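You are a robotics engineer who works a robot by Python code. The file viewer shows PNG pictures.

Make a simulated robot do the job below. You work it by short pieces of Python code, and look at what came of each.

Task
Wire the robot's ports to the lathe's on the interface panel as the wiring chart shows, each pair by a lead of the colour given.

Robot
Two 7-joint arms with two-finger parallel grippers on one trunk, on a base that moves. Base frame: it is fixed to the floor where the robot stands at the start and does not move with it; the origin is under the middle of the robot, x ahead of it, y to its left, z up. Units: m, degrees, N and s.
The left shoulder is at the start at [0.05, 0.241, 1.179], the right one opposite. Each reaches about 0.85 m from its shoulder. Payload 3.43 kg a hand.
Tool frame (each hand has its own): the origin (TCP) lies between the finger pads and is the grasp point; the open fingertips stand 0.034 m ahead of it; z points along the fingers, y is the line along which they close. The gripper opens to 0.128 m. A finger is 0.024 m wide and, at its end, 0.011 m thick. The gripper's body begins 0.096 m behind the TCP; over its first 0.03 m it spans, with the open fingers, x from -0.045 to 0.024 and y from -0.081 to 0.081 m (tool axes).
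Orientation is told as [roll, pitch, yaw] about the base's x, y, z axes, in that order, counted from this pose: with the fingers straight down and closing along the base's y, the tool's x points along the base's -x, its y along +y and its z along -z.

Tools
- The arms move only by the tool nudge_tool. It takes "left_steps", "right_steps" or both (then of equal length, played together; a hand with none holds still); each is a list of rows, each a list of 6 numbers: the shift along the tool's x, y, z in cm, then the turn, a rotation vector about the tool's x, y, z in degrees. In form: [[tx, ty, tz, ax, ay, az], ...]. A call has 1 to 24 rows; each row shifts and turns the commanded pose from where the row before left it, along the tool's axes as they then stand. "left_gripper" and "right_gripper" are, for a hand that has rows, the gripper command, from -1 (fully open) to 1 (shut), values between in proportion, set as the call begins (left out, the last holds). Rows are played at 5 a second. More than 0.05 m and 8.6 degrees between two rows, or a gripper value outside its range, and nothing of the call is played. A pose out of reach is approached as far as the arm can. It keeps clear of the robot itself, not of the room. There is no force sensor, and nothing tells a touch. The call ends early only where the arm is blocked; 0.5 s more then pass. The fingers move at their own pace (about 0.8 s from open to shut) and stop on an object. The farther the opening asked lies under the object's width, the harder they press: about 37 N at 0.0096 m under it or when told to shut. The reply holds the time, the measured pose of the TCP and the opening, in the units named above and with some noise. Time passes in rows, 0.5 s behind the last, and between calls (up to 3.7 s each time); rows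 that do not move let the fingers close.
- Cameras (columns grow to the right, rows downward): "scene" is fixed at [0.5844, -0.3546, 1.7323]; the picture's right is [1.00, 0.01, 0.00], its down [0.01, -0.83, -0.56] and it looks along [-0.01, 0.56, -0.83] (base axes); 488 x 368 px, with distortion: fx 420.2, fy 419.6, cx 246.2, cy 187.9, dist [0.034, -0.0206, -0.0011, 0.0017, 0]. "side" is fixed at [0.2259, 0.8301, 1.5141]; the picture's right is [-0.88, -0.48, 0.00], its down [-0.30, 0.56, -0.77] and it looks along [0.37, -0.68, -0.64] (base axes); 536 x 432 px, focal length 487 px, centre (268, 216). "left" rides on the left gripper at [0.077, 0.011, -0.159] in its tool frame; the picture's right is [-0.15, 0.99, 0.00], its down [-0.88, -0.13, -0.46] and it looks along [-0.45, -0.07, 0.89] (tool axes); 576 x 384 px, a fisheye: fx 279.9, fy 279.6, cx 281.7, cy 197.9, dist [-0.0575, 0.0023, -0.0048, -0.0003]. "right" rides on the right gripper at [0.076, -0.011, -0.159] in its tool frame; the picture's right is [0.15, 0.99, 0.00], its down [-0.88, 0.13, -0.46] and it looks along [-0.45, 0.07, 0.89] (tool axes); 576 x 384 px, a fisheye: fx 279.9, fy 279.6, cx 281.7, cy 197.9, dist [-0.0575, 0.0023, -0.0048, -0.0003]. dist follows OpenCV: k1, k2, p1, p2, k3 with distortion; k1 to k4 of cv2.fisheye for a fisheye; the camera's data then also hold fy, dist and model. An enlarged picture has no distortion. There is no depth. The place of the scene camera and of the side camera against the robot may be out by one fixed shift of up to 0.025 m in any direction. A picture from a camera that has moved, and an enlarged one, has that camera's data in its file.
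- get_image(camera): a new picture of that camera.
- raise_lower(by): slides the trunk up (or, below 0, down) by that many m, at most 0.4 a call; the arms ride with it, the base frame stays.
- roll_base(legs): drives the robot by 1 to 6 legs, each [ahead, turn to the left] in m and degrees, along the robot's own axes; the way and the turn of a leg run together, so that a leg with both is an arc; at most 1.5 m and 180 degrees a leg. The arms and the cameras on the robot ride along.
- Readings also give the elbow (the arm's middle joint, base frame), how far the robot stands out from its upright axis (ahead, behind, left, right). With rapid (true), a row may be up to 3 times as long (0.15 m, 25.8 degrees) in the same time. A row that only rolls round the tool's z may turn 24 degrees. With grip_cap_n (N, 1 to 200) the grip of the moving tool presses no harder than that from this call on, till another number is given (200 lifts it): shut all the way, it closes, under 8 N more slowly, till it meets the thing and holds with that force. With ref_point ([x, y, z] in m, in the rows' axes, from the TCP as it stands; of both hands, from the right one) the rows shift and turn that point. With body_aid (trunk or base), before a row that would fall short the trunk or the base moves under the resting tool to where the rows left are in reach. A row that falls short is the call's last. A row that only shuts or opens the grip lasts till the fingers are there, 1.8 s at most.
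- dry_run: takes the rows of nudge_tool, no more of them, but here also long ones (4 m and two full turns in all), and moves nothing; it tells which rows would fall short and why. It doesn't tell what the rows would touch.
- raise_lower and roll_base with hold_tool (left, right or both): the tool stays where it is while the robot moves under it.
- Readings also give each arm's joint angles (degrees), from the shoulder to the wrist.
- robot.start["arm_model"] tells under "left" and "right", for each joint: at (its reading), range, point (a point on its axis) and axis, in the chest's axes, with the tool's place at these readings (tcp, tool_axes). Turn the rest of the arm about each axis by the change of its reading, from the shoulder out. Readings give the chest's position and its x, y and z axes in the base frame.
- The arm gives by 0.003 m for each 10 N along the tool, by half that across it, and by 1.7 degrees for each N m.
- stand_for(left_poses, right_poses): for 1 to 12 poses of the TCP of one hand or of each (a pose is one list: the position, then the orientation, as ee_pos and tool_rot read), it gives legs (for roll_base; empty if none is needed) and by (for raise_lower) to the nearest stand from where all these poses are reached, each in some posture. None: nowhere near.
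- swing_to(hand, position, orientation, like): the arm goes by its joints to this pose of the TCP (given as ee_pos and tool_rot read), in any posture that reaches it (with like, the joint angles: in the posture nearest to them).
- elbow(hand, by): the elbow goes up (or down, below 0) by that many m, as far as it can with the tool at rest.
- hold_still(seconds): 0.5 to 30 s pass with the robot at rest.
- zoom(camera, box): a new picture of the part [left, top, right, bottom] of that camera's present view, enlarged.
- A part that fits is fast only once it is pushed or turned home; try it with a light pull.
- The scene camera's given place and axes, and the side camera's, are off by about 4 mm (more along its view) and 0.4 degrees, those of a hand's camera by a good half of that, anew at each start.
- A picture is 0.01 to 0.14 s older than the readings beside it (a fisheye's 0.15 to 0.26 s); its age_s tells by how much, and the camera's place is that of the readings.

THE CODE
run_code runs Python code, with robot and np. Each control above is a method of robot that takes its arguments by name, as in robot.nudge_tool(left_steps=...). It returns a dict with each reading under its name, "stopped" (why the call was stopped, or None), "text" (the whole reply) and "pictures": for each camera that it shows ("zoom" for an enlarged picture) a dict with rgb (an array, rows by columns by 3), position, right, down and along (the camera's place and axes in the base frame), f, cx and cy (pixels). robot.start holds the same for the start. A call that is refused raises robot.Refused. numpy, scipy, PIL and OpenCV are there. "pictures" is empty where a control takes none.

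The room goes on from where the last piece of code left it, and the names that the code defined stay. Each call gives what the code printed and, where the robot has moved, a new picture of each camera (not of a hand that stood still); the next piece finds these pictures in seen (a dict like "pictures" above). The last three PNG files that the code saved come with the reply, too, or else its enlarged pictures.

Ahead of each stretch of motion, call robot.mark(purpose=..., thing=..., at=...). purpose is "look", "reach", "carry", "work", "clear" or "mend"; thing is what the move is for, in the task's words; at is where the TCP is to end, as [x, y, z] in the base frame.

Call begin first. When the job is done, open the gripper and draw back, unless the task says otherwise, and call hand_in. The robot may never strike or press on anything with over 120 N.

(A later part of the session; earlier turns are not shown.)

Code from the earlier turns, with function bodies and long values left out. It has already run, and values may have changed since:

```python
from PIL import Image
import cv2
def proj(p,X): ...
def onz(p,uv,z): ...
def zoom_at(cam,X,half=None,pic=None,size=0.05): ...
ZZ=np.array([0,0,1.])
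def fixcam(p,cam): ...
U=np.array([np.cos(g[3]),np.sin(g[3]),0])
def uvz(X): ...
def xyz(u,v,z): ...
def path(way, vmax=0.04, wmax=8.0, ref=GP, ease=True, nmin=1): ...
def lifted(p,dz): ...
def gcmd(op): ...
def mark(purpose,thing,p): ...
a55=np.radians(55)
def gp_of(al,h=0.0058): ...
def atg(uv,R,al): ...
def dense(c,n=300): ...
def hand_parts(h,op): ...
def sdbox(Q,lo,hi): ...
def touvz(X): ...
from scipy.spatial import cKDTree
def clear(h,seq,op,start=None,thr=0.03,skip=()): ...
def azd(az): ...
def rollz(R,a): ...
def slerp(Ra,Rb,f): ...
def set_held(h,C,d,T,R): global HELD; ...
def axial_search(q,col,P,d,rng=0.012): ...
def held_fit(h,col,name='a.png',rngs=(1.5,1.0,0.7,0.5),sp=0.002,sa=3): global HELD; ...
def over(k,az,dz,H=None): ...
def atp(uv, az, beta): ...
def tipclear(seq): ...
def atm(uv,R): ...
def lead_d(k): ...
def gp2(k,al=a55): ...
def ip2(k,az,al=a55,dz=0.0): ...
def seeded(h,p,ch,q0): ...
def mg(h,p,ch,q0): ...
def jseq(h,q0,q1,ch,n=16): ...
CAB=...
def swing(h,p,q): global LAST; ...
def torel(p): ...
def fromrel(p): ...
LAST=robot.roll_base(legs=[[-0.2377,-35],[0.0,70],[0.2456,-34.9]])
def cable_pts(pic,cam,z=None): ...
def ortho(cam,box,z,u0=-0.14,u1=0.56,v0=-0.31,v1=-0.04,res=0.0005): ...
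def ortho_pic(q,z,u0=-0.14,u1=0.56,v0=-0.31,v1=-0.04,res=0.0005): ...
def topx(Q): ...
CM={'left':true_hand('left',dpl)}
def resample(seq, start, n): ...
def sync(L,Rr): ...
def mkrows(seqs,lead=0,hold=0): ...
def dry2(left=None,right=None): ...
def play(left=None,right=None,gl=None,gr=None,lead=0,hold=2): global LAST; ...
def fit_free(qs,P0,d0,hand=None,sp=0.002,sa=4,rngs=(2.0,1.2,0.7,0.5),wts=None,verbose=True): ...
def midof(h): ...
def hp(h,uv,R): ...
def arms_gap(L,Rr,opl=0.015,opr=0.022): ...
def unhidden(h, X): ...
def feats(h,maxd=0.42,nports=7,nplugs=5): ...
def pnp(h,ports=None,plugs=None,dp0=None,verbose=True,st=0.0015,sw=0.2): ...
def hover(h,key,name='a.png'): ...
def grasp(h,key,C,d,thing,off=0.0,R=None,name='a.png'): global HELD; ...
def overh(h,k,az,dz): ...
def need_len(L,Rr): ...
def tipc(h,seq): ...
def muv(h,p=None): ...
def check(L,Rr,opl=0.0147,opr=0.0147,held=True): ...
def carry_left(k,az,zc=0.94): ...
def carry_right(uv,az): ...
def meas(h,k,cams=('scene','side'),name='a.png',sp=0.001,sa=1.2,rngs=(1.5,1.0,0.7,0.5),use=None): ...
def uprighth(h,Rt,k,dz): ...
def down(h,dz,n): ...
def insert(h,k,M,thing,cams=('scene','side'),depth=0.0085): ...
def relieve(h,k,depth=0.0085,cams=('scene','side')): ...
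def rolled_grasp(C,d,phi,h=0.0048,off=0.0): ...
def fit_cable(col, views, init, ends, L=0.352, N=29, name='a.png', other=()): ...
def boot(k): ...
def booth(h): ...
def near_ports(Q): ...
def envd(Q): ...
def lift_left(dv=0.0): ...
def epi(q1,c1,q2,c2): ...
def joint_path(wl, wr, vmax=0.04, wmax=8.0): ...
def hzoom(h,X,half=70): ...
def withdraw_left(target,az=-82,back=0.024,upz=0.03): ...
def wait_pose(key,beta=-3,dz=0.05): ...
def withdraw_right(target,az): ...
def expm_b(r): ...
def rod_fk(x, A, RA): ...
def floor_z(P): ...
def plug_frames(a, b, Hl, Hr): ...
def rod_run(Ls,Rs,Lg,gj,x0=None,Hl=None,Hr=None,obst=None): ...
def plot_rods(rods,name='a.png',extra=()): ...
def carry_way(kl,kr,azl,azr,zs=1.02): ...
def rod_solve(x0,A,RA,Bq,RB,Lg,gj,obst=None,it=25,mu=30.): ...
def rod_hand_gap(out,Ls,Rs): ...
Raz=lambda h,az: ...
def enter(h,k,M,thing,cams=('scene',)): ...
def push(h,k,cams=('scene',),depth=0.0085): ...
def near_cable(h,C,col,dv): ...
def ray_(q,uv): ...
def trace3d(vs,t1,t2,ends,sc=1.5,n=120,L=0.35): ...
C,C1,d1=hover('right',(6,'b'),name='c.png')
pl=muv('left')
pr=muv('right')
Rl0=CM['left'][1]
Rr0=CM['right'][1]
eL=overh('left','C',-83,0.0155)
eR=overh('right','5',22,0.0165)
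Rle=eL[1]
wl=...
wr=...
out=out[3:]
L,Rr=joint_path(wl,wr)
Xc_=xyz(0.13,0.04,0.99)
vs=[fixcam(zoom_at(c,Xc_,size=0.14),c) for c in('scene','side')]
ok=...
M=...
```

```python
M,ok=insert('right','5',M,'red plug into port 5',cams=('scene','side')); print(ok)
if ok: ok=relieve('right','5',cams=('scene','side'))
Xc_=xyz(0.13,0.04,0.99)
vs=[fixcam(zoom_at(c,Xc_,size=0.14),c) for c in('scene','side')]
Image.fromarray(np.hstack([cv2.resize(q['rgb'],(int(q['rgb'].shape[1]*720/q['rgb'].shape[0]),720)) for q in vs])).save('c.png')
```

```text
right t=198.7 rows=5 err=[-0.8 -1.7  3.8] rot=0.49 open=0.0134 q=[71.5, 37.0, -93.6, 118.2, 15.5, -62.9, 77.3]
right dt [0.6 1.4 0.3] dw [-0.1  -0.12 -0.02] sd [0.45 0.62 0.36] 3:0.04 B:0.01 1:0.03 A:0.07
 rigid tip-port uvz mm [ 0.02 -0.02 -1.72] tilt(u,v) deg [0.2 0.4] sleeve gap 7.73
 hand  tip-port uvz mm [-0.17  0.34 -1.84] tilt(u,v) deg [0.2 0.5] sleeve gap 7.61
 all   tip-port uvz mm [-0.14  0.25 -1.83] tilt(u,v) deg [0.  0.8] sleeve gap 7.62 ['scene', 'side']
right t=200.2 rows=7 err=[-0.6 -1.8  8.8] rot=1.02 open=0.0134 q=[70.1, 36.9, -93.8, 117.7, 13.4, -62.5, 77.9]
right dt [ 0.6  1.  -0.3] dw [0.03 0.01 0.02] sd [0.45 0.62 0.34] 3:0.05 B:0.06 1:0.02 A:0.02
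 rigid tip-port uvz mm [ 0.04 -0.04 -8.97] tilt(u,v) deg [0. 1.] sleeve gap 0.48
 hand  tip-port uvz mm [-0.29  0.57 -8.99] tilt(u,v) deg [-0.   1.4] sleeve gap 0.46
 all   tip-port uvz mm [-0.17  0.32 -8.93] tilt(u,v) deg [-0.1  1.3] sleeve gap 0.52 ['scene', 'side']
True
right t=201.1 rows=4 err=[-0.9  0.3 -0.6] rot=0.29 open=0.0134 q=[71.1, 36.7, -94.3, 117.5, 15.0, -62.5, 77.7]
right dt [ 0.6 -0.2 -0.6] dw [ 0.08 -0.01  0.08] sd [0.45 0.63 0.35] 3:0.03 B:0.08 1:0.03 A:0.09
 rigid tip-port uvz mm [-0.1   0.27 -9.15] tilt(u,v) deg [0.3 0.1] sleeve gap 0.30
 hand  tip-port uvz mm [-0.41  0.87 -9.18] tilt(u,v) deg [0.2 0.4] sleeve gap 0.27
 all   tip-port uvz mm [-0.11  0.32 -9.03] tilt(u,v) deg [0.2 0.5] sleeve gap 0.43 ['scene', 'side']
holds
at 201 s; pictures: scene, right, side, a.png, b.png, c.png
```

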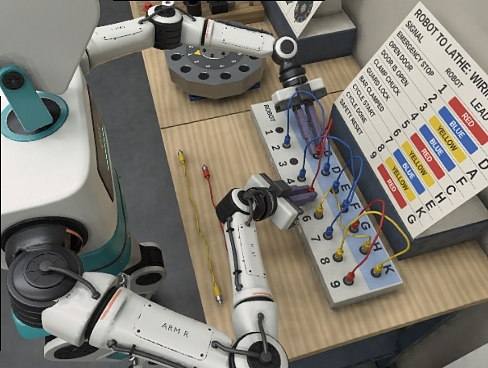

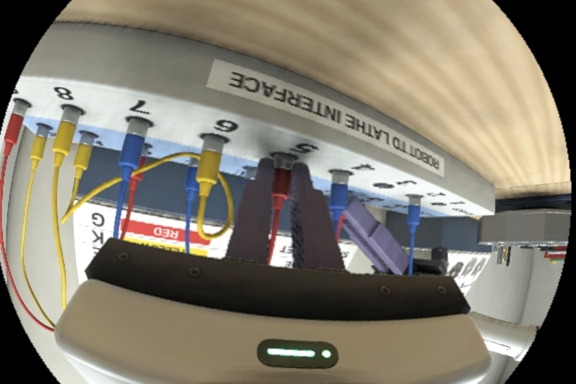

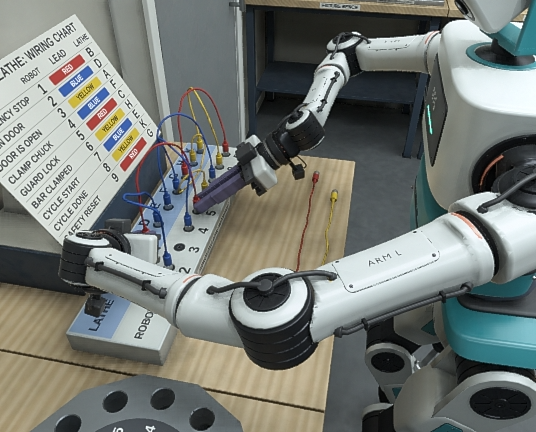

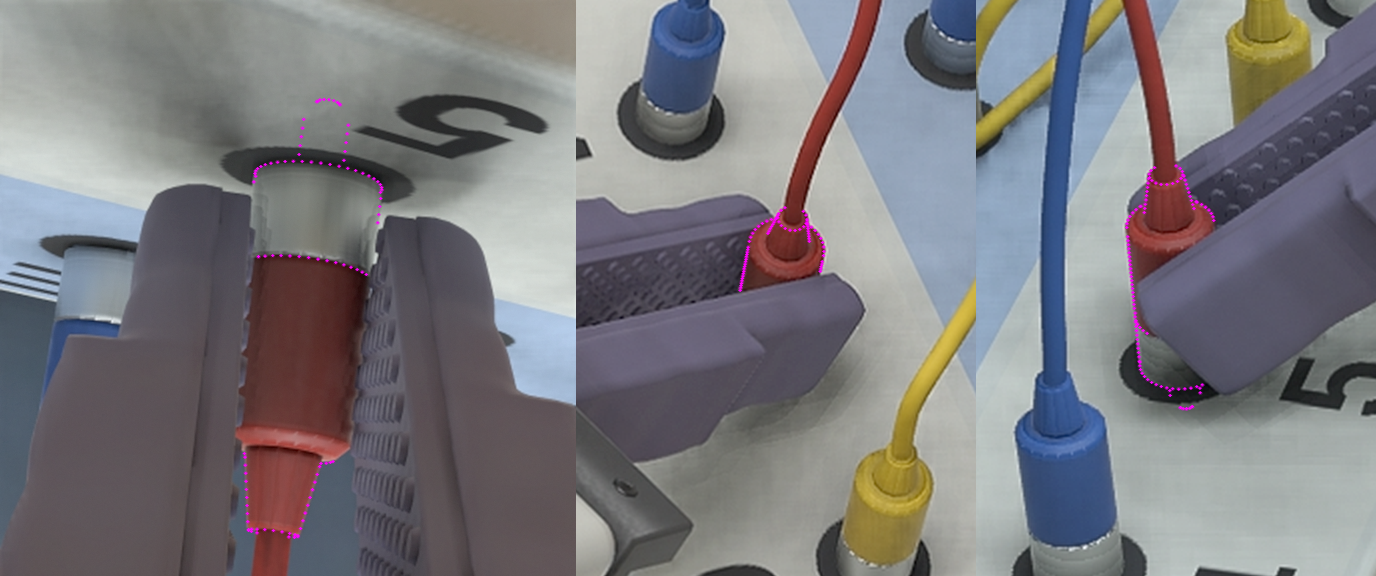

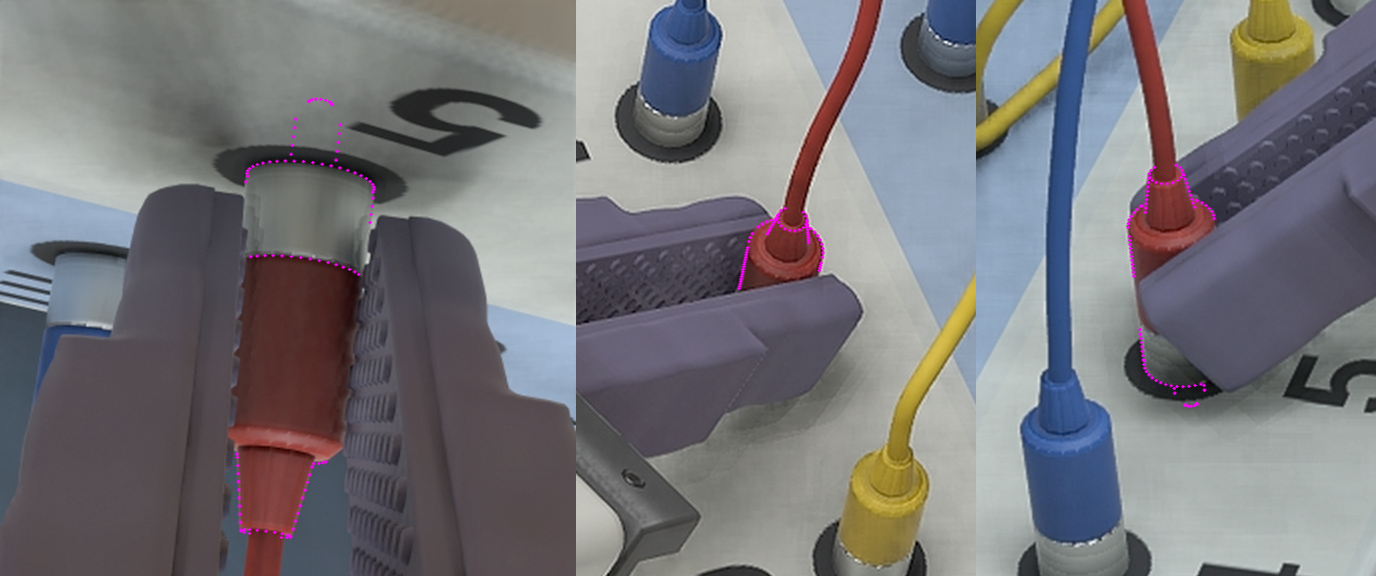

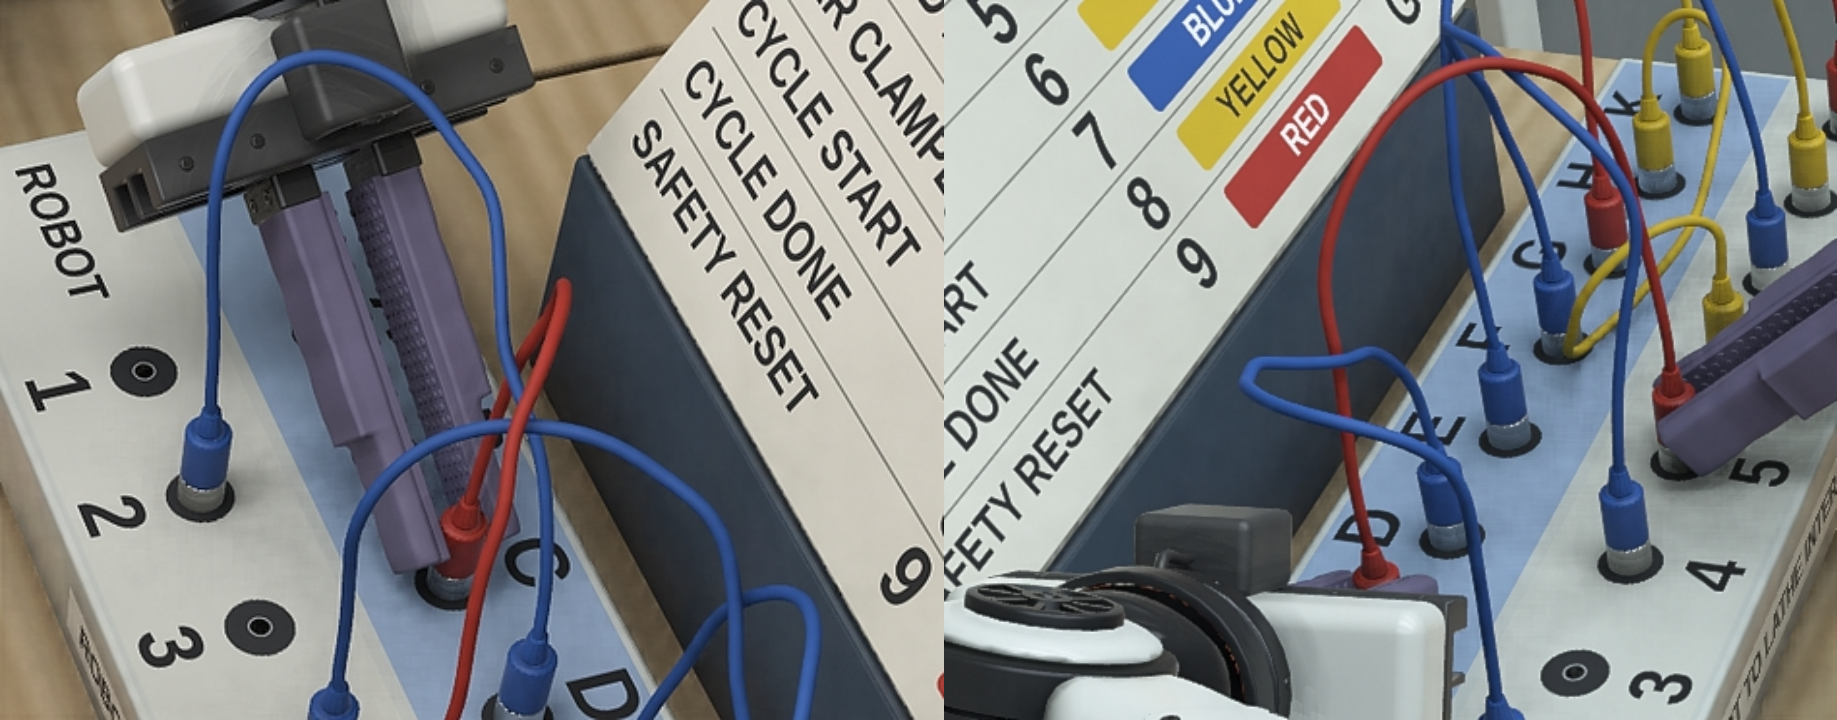

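```python
def tr(vs,t1,t2,ends):
    s1=720/vs[0]['rgb'].shape[0]; s2=720/vs[1]['rgb'].shape[0]; off=int(vs[0]['rgb'].shape[1]*s1)
    return trace3d(vs,np.array(t1,float)/s1,(np.array(t2,float)-[off,0])/s2,ends,sc=1.0)
Q2=tr(vs,[(212,330),(213,220),(225,135),(265,80),(320,56),(380,72),(440,115),(490,185),(500,270),(505,350),(530,410),(545,490),(543,580)],
      [(1483,620),(1475,530),(1455,470),(1400,437),(1330,418),(1270,400),(1248,382),(1262,362),(1320,362),(1368,354),(1405,378),(1428,425)],[boot('2'),boot('D')])
Q5=tr(vs,[(452,715),(470,600),(500,520),(520,420),(548,350),(566,295),(562,285),(545,325),(510,370),(485,450)],
      [(1660,290),(1635,200),(1600,115),(1555,75),(1490,63),(1430,80),(1370,135),(1332,220),(1328,300),(1343,390),(1352,480)],[boot('5'),boot('C')])
print(Q2[::2].round(3),Q5[::3].round(3)); CAB['2D']=Q2; CAB['5C']=Q5
ga=gp2((3,'a')); tg=lifted(ga,0.022); T,R=CM['left']; l=azd(-83)
w1=(T+0.030*l+0.016*ZZ,R)
way=[w1,atg((0.015,0.055,0.945),slerp(R,tg[1],.03),a55),atg((-0.025,-0.02,0.955),slerp(R,tg[1],.28),a55),atg((0.01,-0.14,0.935),slerp(R,tg[1],.68),a55),(tg[0]+0.022*ZZ-0.003*U,slerp(R,tg[1],.97)),tg]
L=path([CM['left'],w1],vmax=0.02,ease=False)+path(way,ref=gp_of(a55),wmax=8.3); Rr=withdraw_right(wait_pose((3,'b')),22)
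check(L,Rr,0.024,0.024,held=False)
```

```text
length 0.349
length 0.35
[[ 0.056  0.     0.925]
 [ 0.054 -0.001  0.95 ]
 [ 0.053 -0.003  0.975]
 [ 0.052 -0.005  1.   ]
 [ 0.047 -0.003  1.024]
 [ 0.037  0.011  1.041]
 [ 0.037  0.035  1.045]
 [ 0.051  0.054  1.039]
 [ 0.07   0.066  1.029]
 [ 0.091  0.067  1.016]
 [ 0.112  0.063  1.002]
 [ 0.132  0.064  0.988]
 [ 0.15   0.065  0.971]
 [ 0.162  0.064  0.949]
 [ 0.168  0.064  0.925]] [[0.225 0.    0.925]
 [0.228 0.002 0.962]
 [0.222 0.005 0.999]
 [0.213 0.011 1.035]
 [0.192 0.025 1.062]
 [0.164 0.048 1.067]
 [0.138 0.063 1.045]
 [0.124 0.067 1.011]
 [0.116 0.065 0.975]
 [0.113 0.065 0.938]]
rows 16 14 every row is in reach
 L fing-table 24mm@15, fing-panel 9mm@0, fing-plugs 4mm@0, fing-2D 25mm@0, fing-5C 13mm@0, body-chart2 24mm@3, body-2D 25mm@0, cam-turret 29mm@3 (of 16) 
 R fing-panel 9mm@0, fing-plugs 4mm@0, fing-6H 24mm@0, fing-5C 13mm@0 (of 14) 
 gap [117, 140, 173, 232, 271, 301, 330, 353, 368, 355, 331, 287, 220, 162, 132, 126]
at 201 s; pictures: scene, side
```

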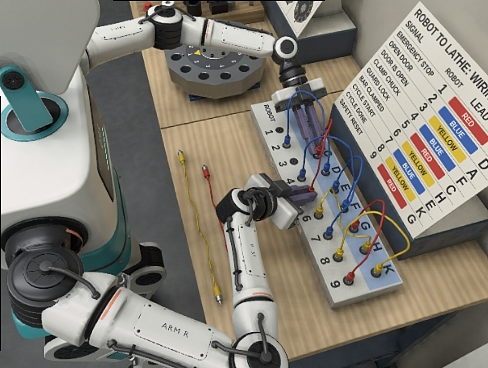

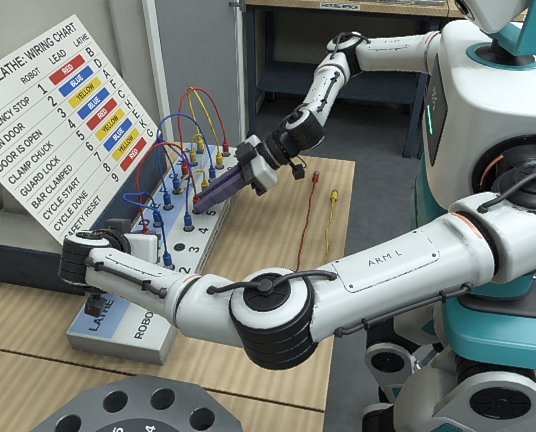

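```python
way[1]=atg((0.015,0.052,0.955),slerp(R,tg[1],.04),a55); way[2]=atg((-0.022,-0.02,0.962),slerp(R,tg[1],.3),a55)
L=path([CM['left'],w1],vmax=0.02,ease=False)+path(way,ref=gp_of(a55),wmax=8.3)
check(L,Rr,0.024,0.024,held=False); assert 'every row' in dry2(L,Rr)
mark('clear','red lead 5-C',L[-1]); play(L,Rr,gl=gcmd(0.024),gr=gcmd(0.024),lead=1)
C,C1,d1=hover('left',(3,'a'))
```

```text
rows 16 14 every row is in reach
 L fing-table 24mm@15, fing-panel 9mm@0, fing-plugs 4mm@0, fing-2D 25mm@0, fing-5C 13mm@0, body-chart2 26mm@3, body-2D 25mm@0 (of 16) 
 R fing-panel 9mm@0, fing-plugs 4mm@0, fing-6H 24mm@0, fing-5C 13mm@0 (of 14) 
 gap [117, 140, 172, 229, 269, 298, 327, 352, 368, 354, 330, 286, 220, 162, 132, 126]
left t=205.5 rows=19 err=[-1.2 -1.7  0.9] rot=0.34 open=0.0245 q=[102.0, 3.9, -118.4, 106.5, 99.2, -94.9, 7.2]
right t=205.5 rows=19 err=[-1.6 -2.2  0. ] rot=0.31 open=0.0243 q=[99.5, 65.9, -105.4, 131.9, 86.9, -84.8, -24.2]
left dt [ 0.1  0.7 -1.1] dw [ 0.05  0.12 -0.02] sd [0.29 0.32 0.37] 3:0.08 1:0.02 B:0.01 A:0.07 1a:0.26
plug moved: on plane [-0.1  0.1  0. ] free [-0.   0.2  0.2] yaw 0.0 pitch -0.4 | hand - cmd [-1.1 -1.  -0.2]
at 206 s; pictures: scene, right, left, side, a.png
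```

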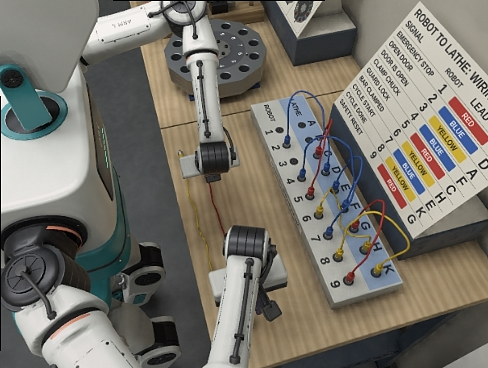

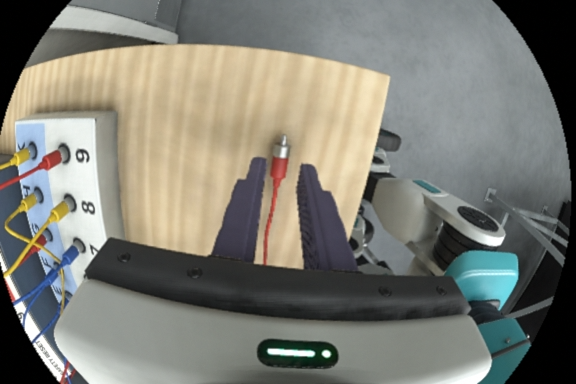

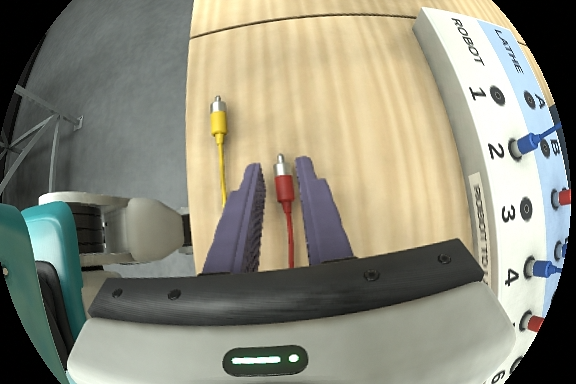

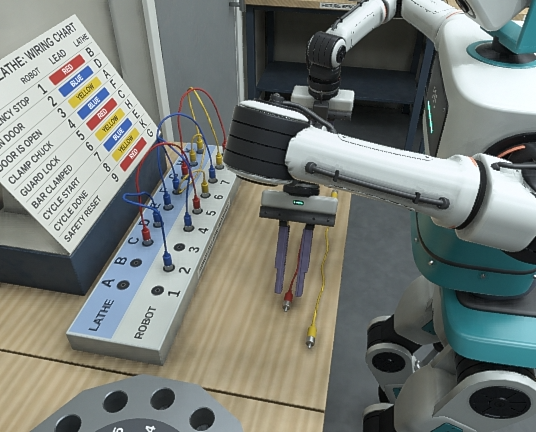

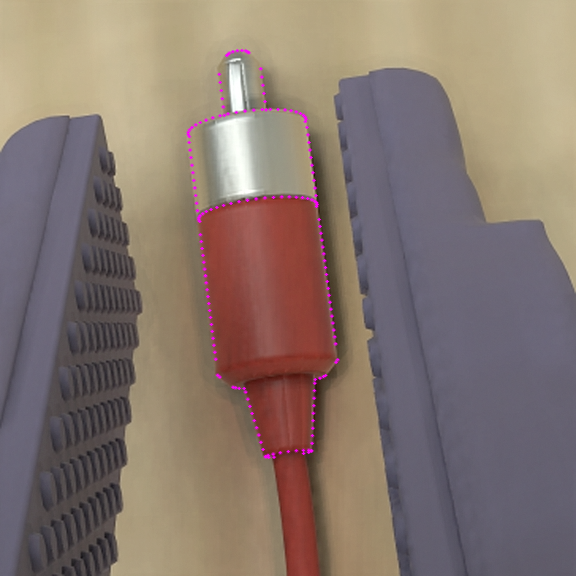

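```python
Xc_=xyz(0.10,0.04,0.99)
vs=[fixcam(zoom_at(c,Xc_,size=0.14),c) for c in('scene','side')]
Image.fromarray(np.hstack([cv2.resize(q['rgb'],(int(q['rgb'].shape[1]*720/q['rgb'].shape[0]),720)) for q in vs])).save('b.png')
grasp('left',(3,'a'),C,d1,'red lead for 1-B')
gb=gp2((3,'b'))
L=lift_left(0.0); Rr=path([CM['right'],lifted(gb,0.022)],ref=gp_of(a55))
check(L,Rr,0.0147,0.025,held='left')
assert 0.0125<LAST['left_opening']<0.015 and min(arms_gap(L,Rr,0.0147,0.025))>60 and 'every row' in dry2(L,Rr)
mark('reach','red lead for 1-B',Rr[-1]); play(L,Rr)
C,C1,d1=hover('right',(3,'b'),name='c.png')
```

```text
fing-table 2mm@1 (of 2)
left t=206.4 rows=2 err=[ 1.2 -1.3  0.6] rot=0.48 open=0.0245 q=[99.3, 2.7, -120.1, 104.5, 97.1, -93.6, 6.7]
t 206.9 opening 0.0137 None
n [86] med res 0.054
held: planned [10.7  0.  42.5] [0.819 0.    0.574] seen [11.  -0.  43.1] [ 0.818 -0.009  0.576] h 5.5 sA 24.7 alpha 54.9
rows 7 6 every row is in reach
 L fing-table 5mm@0 (of 7) {'table': 13}
 R fing-table 24mm@5 (of 6) 
 gap [126, 116, 104, 110, 118, 125, 133]
left t=208.8 rows=9 err=[ 1.  -0.   0.8] rot=0.26 open=0.0137 q=[102.6, 38.7, -111.5, 126.4, 90.4, -68.4, -4.4]
right t=208.8 rows=9 err=[-2.5 -1.3 -0.5] rot=0.30 open=0.0243 q=[96.4, 31.6, -116.3, 122.7, 82.5, -102.7, 1.5]
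right dt [0. 0. 0.] dw [0. 0. 0.] sd [1.5 1.5 1.5] 
plug moved: on plane [-0.4 -0.   0. ] free [-0.7  0.2  1.1] yaw -1.5 pitch -0.2 | hand - cmd [-2.5 -1.3 -0.5]
at 209 s; pictures: scene, right, left, side, b.png, a.png, c.png
```

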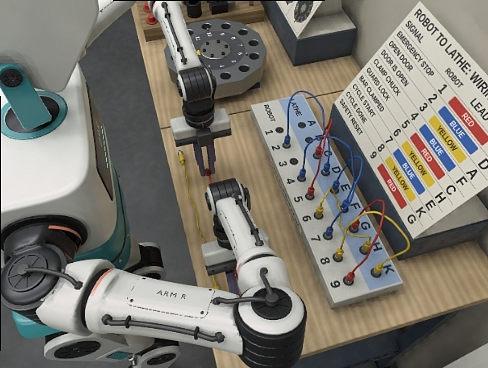

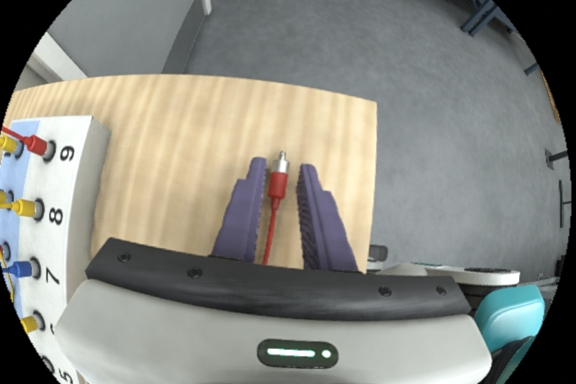

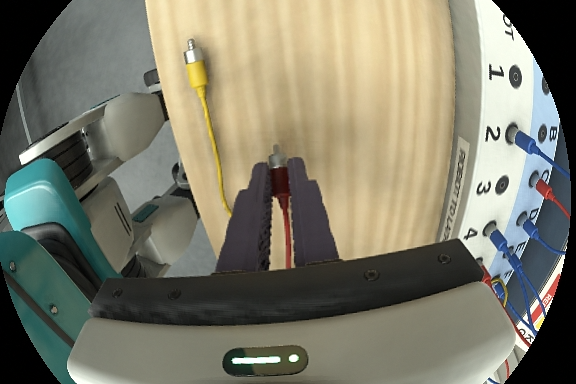

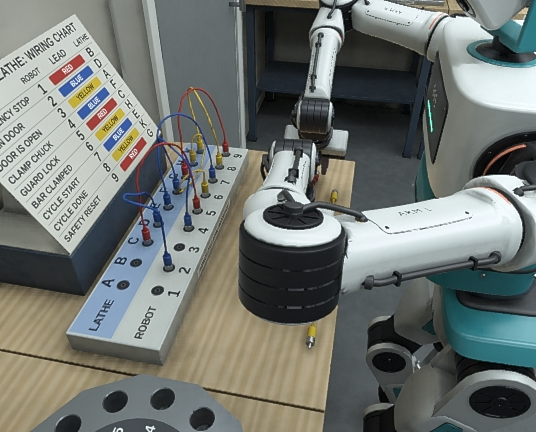

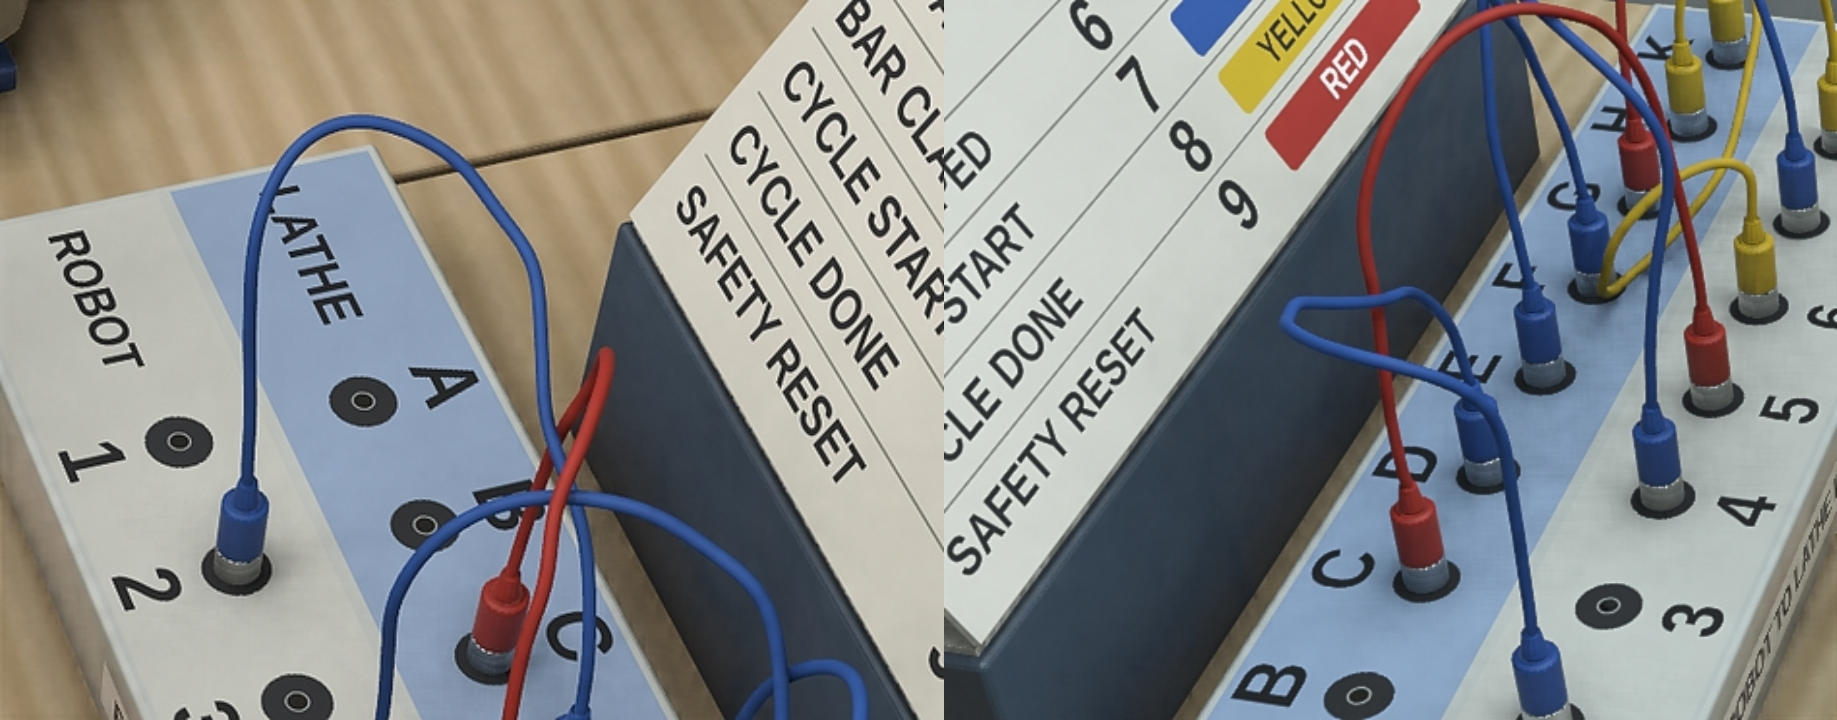

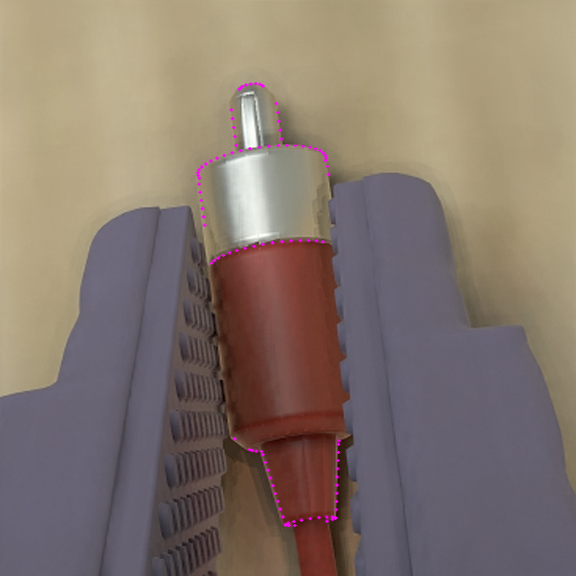

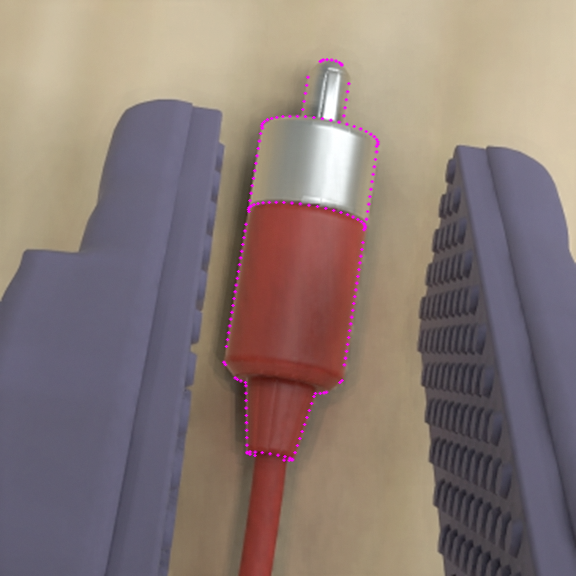

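```python
grasp('right',(3,'b'),0.3*C+0.7*C1,d1,'red lead for 1-B')
pl=muv('left'); pr=muv('right'); Rl0=CM['left'][1]; Rr0=CM['right'][1]; print(pl,pr)
eL=overh('left','B',-79,0.0155); Rle=eL[1]
wl=[CM['left'],hp('left',pl+[-0.002,0.004,.015],slerp(Rl0,Rle,.1)),hp('left',(0.03,-0.16,0.975),slerp(Rl0,Rle,.45)),hp('left',(-0.01,-0.07,1.022),slerp(Rl0,Rle,.85)),hp('left',(-0.012,0.025,1.02),Raz('left',-76)),hp('left',(0.014,0.064,0.982),Raz('left',-77)),hp('left',(0.05,0.066,0.943),Rle),eL]
wr=[CM['right'],hp('right',pr+[-0.02,0.002,.022],slerp(Rr0,Raz('right',62),.08)),hp('right',(0.325,-0.19,0.955),slerp(Rr0,Raz('right',62),.45)),hp('right',(0.228,-0.145,1.003),slerp(Rr0,Raz('right',58),.85)),hp('right',(0.125,-0.115,1.0),Raz('right',52)),hp('right',(0.045,-0.10,0.98),Raz('right',45)),hp('right',(0.004,-0.092,0.953),Raz('right',41)),hp('right',(-0.003,-0.09,0.945),Raz('right',40))]
L,Rr=joint_path(wl,wr); check(L,Rr)
x,out=rod_run([CM['left']]*3+L,[CM['right']]*3+Rr,0.1,0.7); out=out[3:]
print(rod_hand_gap(out,L,Rr)); plot_rods(out[::-2][::-1],'b.png')
for k in('2D','5C'): print(k,[int(1000*cKDTree(dense(CAB[k],200)).query(dense(P,100))[0].min()) for P in out])
```

```text
fing-table 2mm@1 (of 2)
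right t=209.6 rows=2 err=[ 1.1  0.1 -0.2] rot=0.20 open=0.0243 q=[93.7, 31.3, -117.6, 120.1, 80.7, -101.1, 1.6]
t 210.4 opening 0.0134 None
n [82] med res 0.059
held: planned [10.7  0.  42.5] [0.819 0.    0.574] seen [11.2 -0.  42.6] [0.817 0.005 0.576] h 6.1 sA 24.5 alpha 54.8
[ 0.0818 -0.221   0.8791] [ 0.4472 -0.2216  0.8464]
rows 19 19 every row is in reach
 L fing-panel 21mm@18, cam-turret 26mm@18 (of 19) {'table': 27, 'panel': [172, 166, 156, 146, 137, 129, 123, 120, 117, 114, 109, 107, 106, 104, 90, 67, 43, 19, 6]}
 R fing-table 6mm@0 (of 19) {'table': 18}
 gap [149, 185, 226, 252, 274, 279, 270, 262, 254, 244, 227, 205, 187, 165, 144, 132, 113, 94, 86]
 cable needed [327, 312, 301, 294, 288, 283, 279, 278, 278, 276, 268, 255, 243, 226, 210, 201, 197, 200, 201]
{'left': [52, 50, 48, 48, 48, 48, 49, 49, 50, 50, 50, 49, 48, 48, 47, 46, 46, 45, 44], 'right': [50, 50, 47, 45, 45, 45, 46, 47, 48, 49, 49, 49, 49, 48, 47, 46, 46, 46, 47]}
2D [223, 213, 189, 176, 164, 151, 139, 127, 115, 102, 86, 65, 52, 45, 38, 33, 16, 6, 6]
5C [209, 165, 143, 149, 158, 165, 168, 167, 164, 159, 149, 142, 145, 141, 123, 105, 76, 60, 56]
at 210 s; pictures: scene, right, side, a.png, b.png
```

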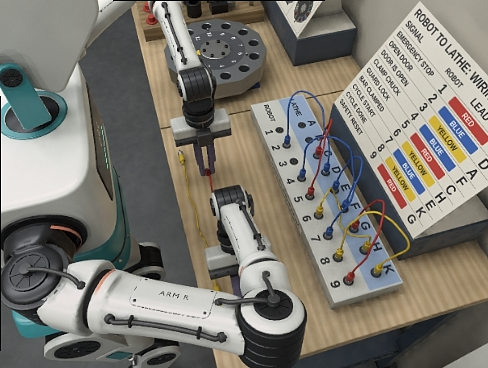

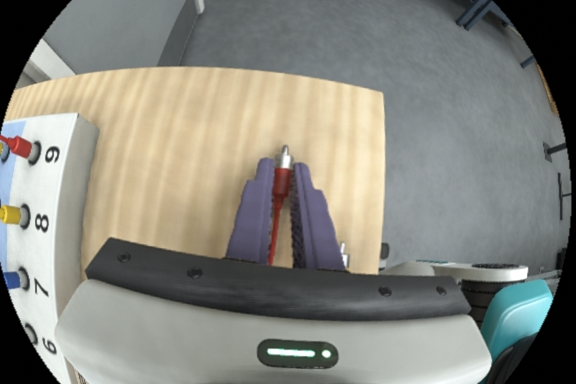

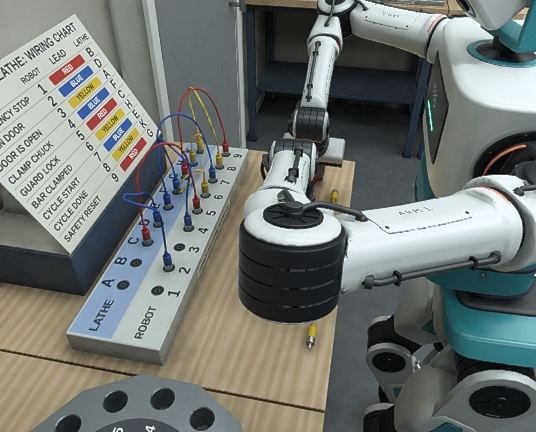

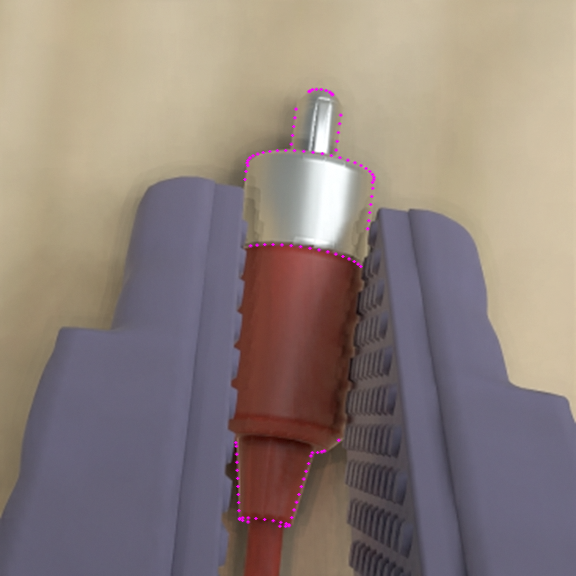

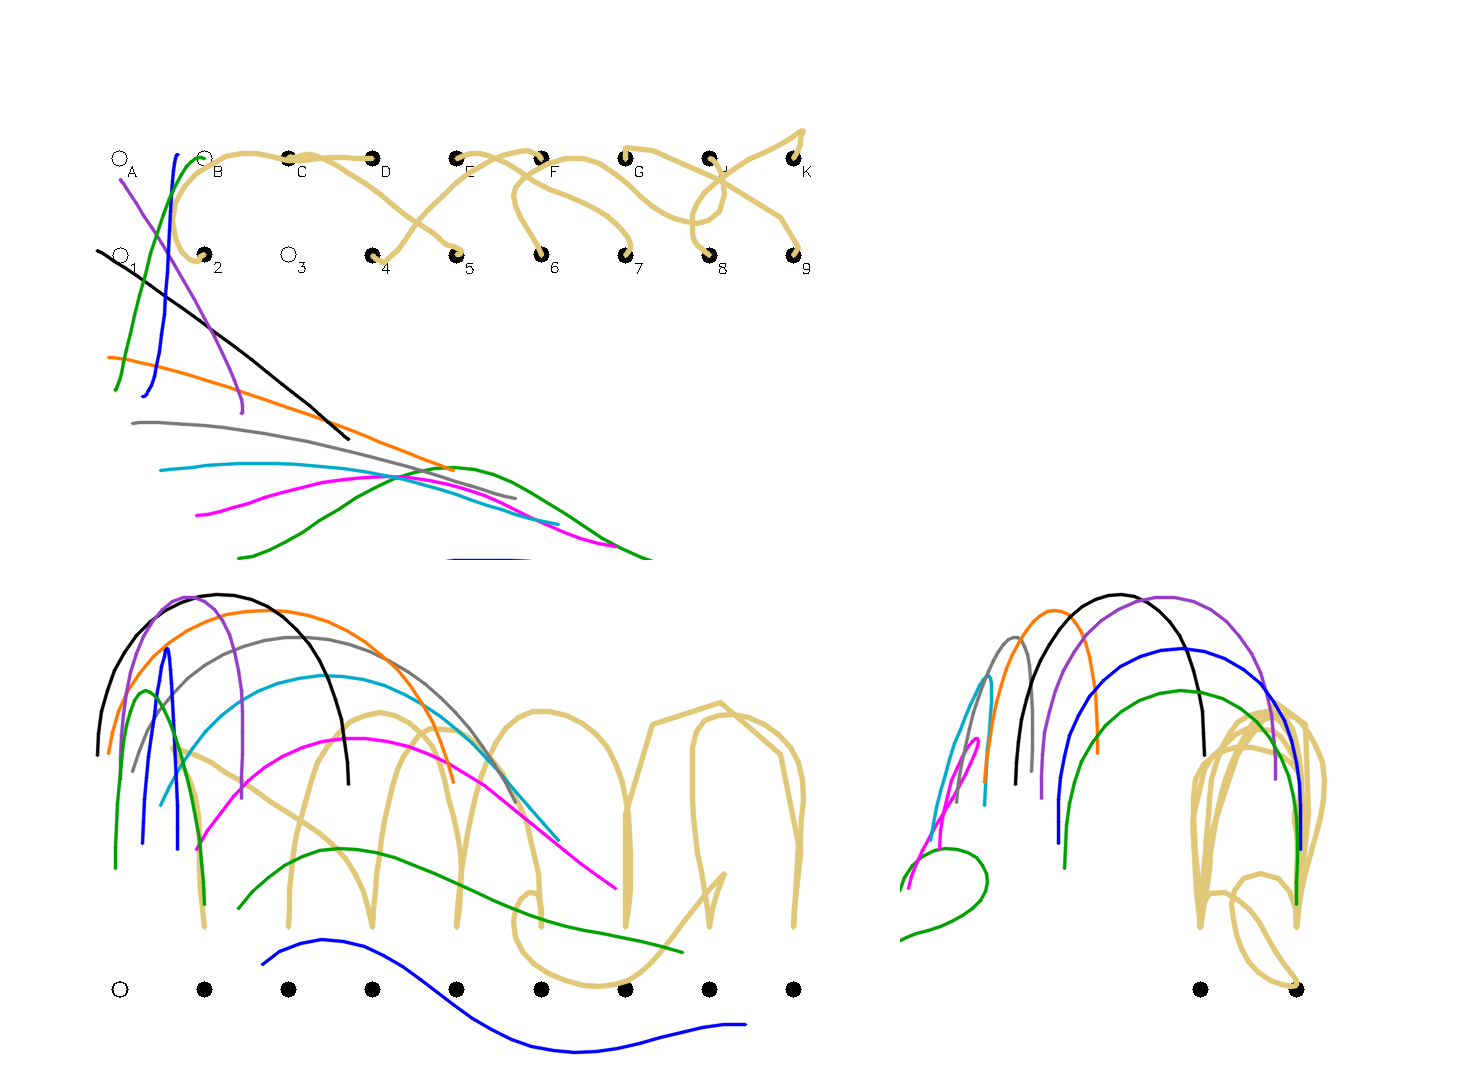

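```python
for k in 'BA':
    for az in(-90,-86,-82,-78,-70,-60): print(k,az,clear('left',[overh('left',k,az,0.0005)],0.023,thr=0.045))
Xt=xyz(-0.30,-0.06,0.9)
vt=[fixcam(zoom_at(c,Xt,size=0.2),c) for c in('scene',)]+[fixcam(robot.zoom(camera='side',box=[40,330,300,432])['pictures']['zoom'],'side')]
ims=[]
for q in vt:
    im=q['rgb'].copy(); th=np.linspace(0,2*np.pi,90)
    for z,col in((0.93,(255,0,255)),(0.90,(0,255,255))):
        for u in proj(q,np.array([xyz(-0.34+0.15*np.cos(t),-0.087+0.15*np.sin(t),z) for t in th])): cv2.circle(im,(int(u[0]),int(u[1])),1,col,-1)
    ims.append(cv2.resize(im,None,fx=2,fy=2))
Image.fromarray(ims[0]).save('a.png'); Image.fromarray(ims[1]).save('b.png')
```

```text
B -90 fing-panel 6mm@0, fing-plugs 34mm@0, fing-2D 40mm@0, body-chart 35mm@0, body-chart2 21mm@0, cam-chart2 31mm@0 (of 1)
B -86 fing-panel 6mm@0, fing-plugs 33mm@0, fing-2D 40mm@0, body-chart 41mm@0, body-chart2 29mm@0, cam-turret 35mm@0, cam-chart2 44mm@0 (of 1)
B -82 fing-panel 6mm@0, fing-plugs 33mm@0, fing-2D 37mm@0, body-chart2 34mm@0, cam-turret 26mm@0 (of 1)
B -78 fing-panel 6mm@0, fing-plugs 30mm@0, fing-2D 34mm@0, body-chart2 42mm@0, cam-turret 20mm@0 (of 1)
B -70 fing-panel 6mm@0, fing-plugs 25mm@0, fing-2D 30mm@0, cam-panel 39mm@0, cam-turret 17mm@0 (of 1)
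B -60 fing-panel 6mm@0, fing-plugs 19mm@0, fing-2D 24mm@0, fing-5C 45mm@0, cam-panel 30mm@0, cam-turret 15mm@0 (of 1)
A -90 fing-panel 6mm@0, fing-chart2 45mm@0, body-chart2 0mm@0, cam-turret 11mm@0, cam-chart2 31mm@0 (of 1)
A -86 fing-panel 6mm@0, body-chart2 10mm@0, cam-turret 5mm@0, cam-chart2 44mm@0 (of 1)
A -82 fing-panel 6mm@0, body-chart2 19mm@0, cam-turret -1mm@0 (of 1)
A -78 fing-panel 6mm@0, body-turret 44mm@0, body-chart2 28mm@0, cam-turret -4mm@0 (of 1)
A -70 fing-panel 6mm@0, body-turret 41mm@0, body-chart2 44mm@0, cam-turret -6mm@0 (of 1)
A -60 fing-panel 6mm@0, body-turret 41mm@0, cam-turret -6mm@0 (of 1)
at 210 s; pictures: a.png, b.png
```

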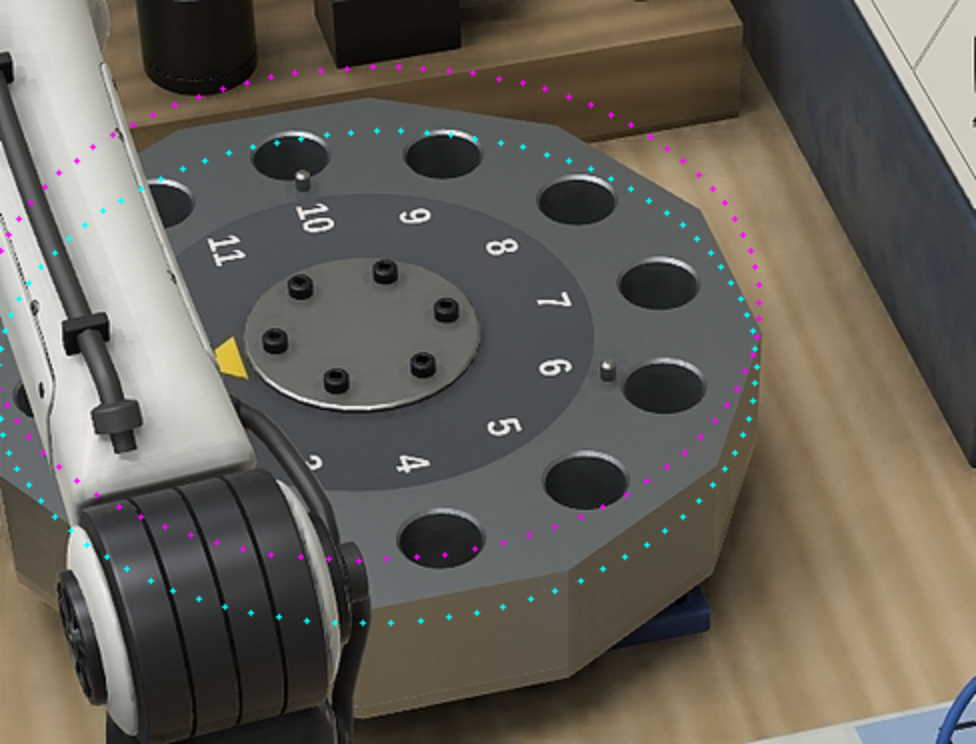

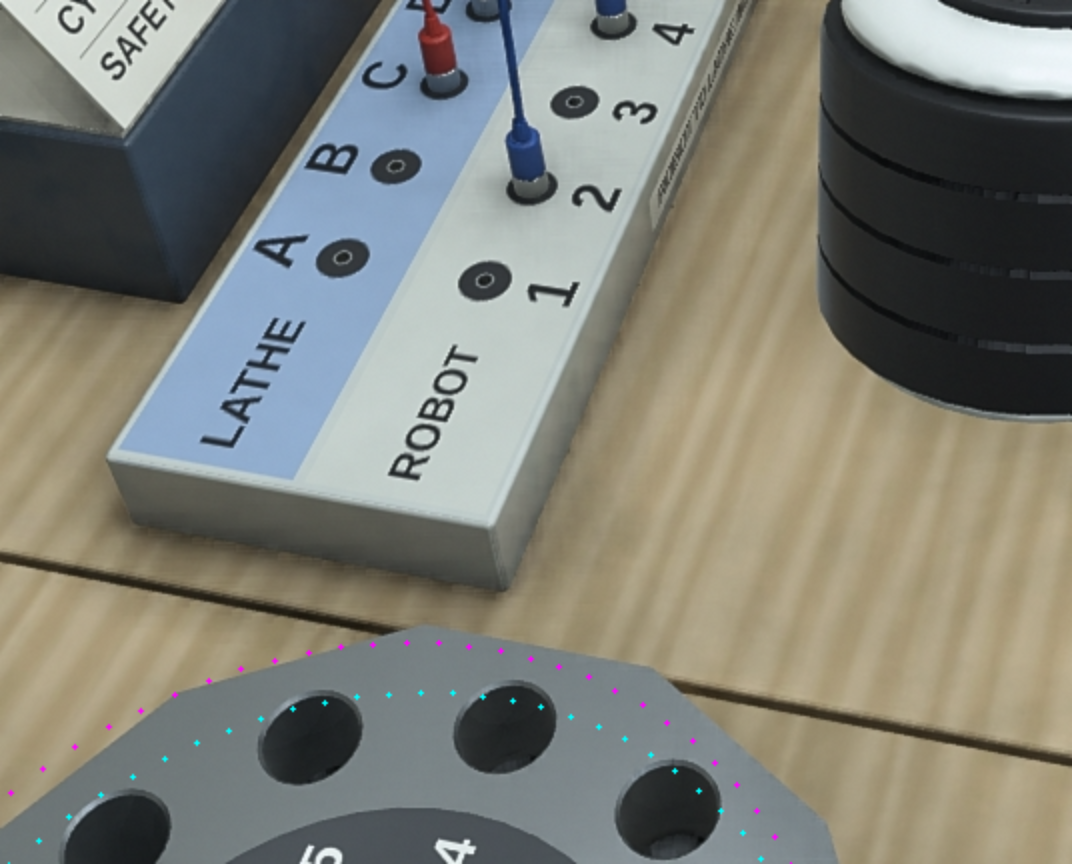

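```python
def tri2(qa,ua,qb,ub):
    a=ray_(qa,np.array([ua],float))[0]; b=ray_(qb,np.array([ub],float))[0]; p0,p1=np.array(qa['position']),np.array(qb['position']); w=p0-p1; ab=a@b
    s=(ab*(b@w)-a@w)/(1-ab**2); t=(b@w-ab*(a@w))/(1-ab**2); return uvz((p0+s*a+p1+t*b)/2),np.linalg.norm(p0+s*a-p1-t*b)
zs=[]
for nm,a_,b_ in(('h4',(441,538),(505,727)),('h5',(585,481),(310,737)),('c45',(570,567),(428,626)),('c56',(720,465),(172,694))):
    X_,e_=tri2(vt[0],np.array(a_)/2,vt[1],np.array(b_)/2); print(nm,X_.round(4),round(e_,4)); zs.append(X_[2])
zt=np.mean(zs)
for nm,a_ in(('c67',(760,333)),('c78',(700,210)),('c89',(560,127)),('centre',(362,330)),('pin',(608,372))): print(nm,uvz(onz(vt[0],np.array(a_)/2,zt)).round(4))
for nm,b_ in(('c34',(652,668)),('c23',(828,822))): print(nm,uvz(onz(vt[1],np.array(b_)/2,zt)).round(4))
q=fixcam(robot.zoom(camera='scene',box=[245,0,385,105])['pictures']['zoom'],'scene'); Image.fromarray(cv2.resize(q['rgb'],None,fx=2,fy=2)).save('a.png'); qc2=q
for k,az in(('A',-90),('A',-82)):
    T,R=overh('left',k,az,0.0005); Qc=touvz(T+hand_parts('left',0.02)['cam']@R.T); print(k,az,Qc.min(0).round(3),Qc.max(0).round(3),Qc[Qc[:,2].argmin()].round(3))
```

```text
h4 [-0.2101 -0.0947  0.9204] 0.0005
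h5 [-0.2259 -0.0346  0.9202] 0.0001
c45 [-0.1806 -0.0548  0.921 ] 0.0027
c56 [-0.2207  0.0167  0.9199] 0.0001
c67 [-0.2896  0.0549  0.9204]
c78 [-0.3698  0.0556  0.9204]
c89 [-0.4384  0.0167  0.9204]
centre [-0.3344 -0.0933  0.9204]
pin [-0.2836 -0.0085  0.9204]
c34 [-0.1803 -0.1351  0.9204]
c23 [-0.2203 -0.2052  0.9204]
A -90 [-0.257  0.051  0.911] [-0.183  0.099  1.   ] [-0.214  0.051  0.911]
A -82 [-0.259  0.016  0.911] [-0.18   0.073  1.   ] [-0.211  0.022  0.911]
at 210 s; pictures: a.png
```

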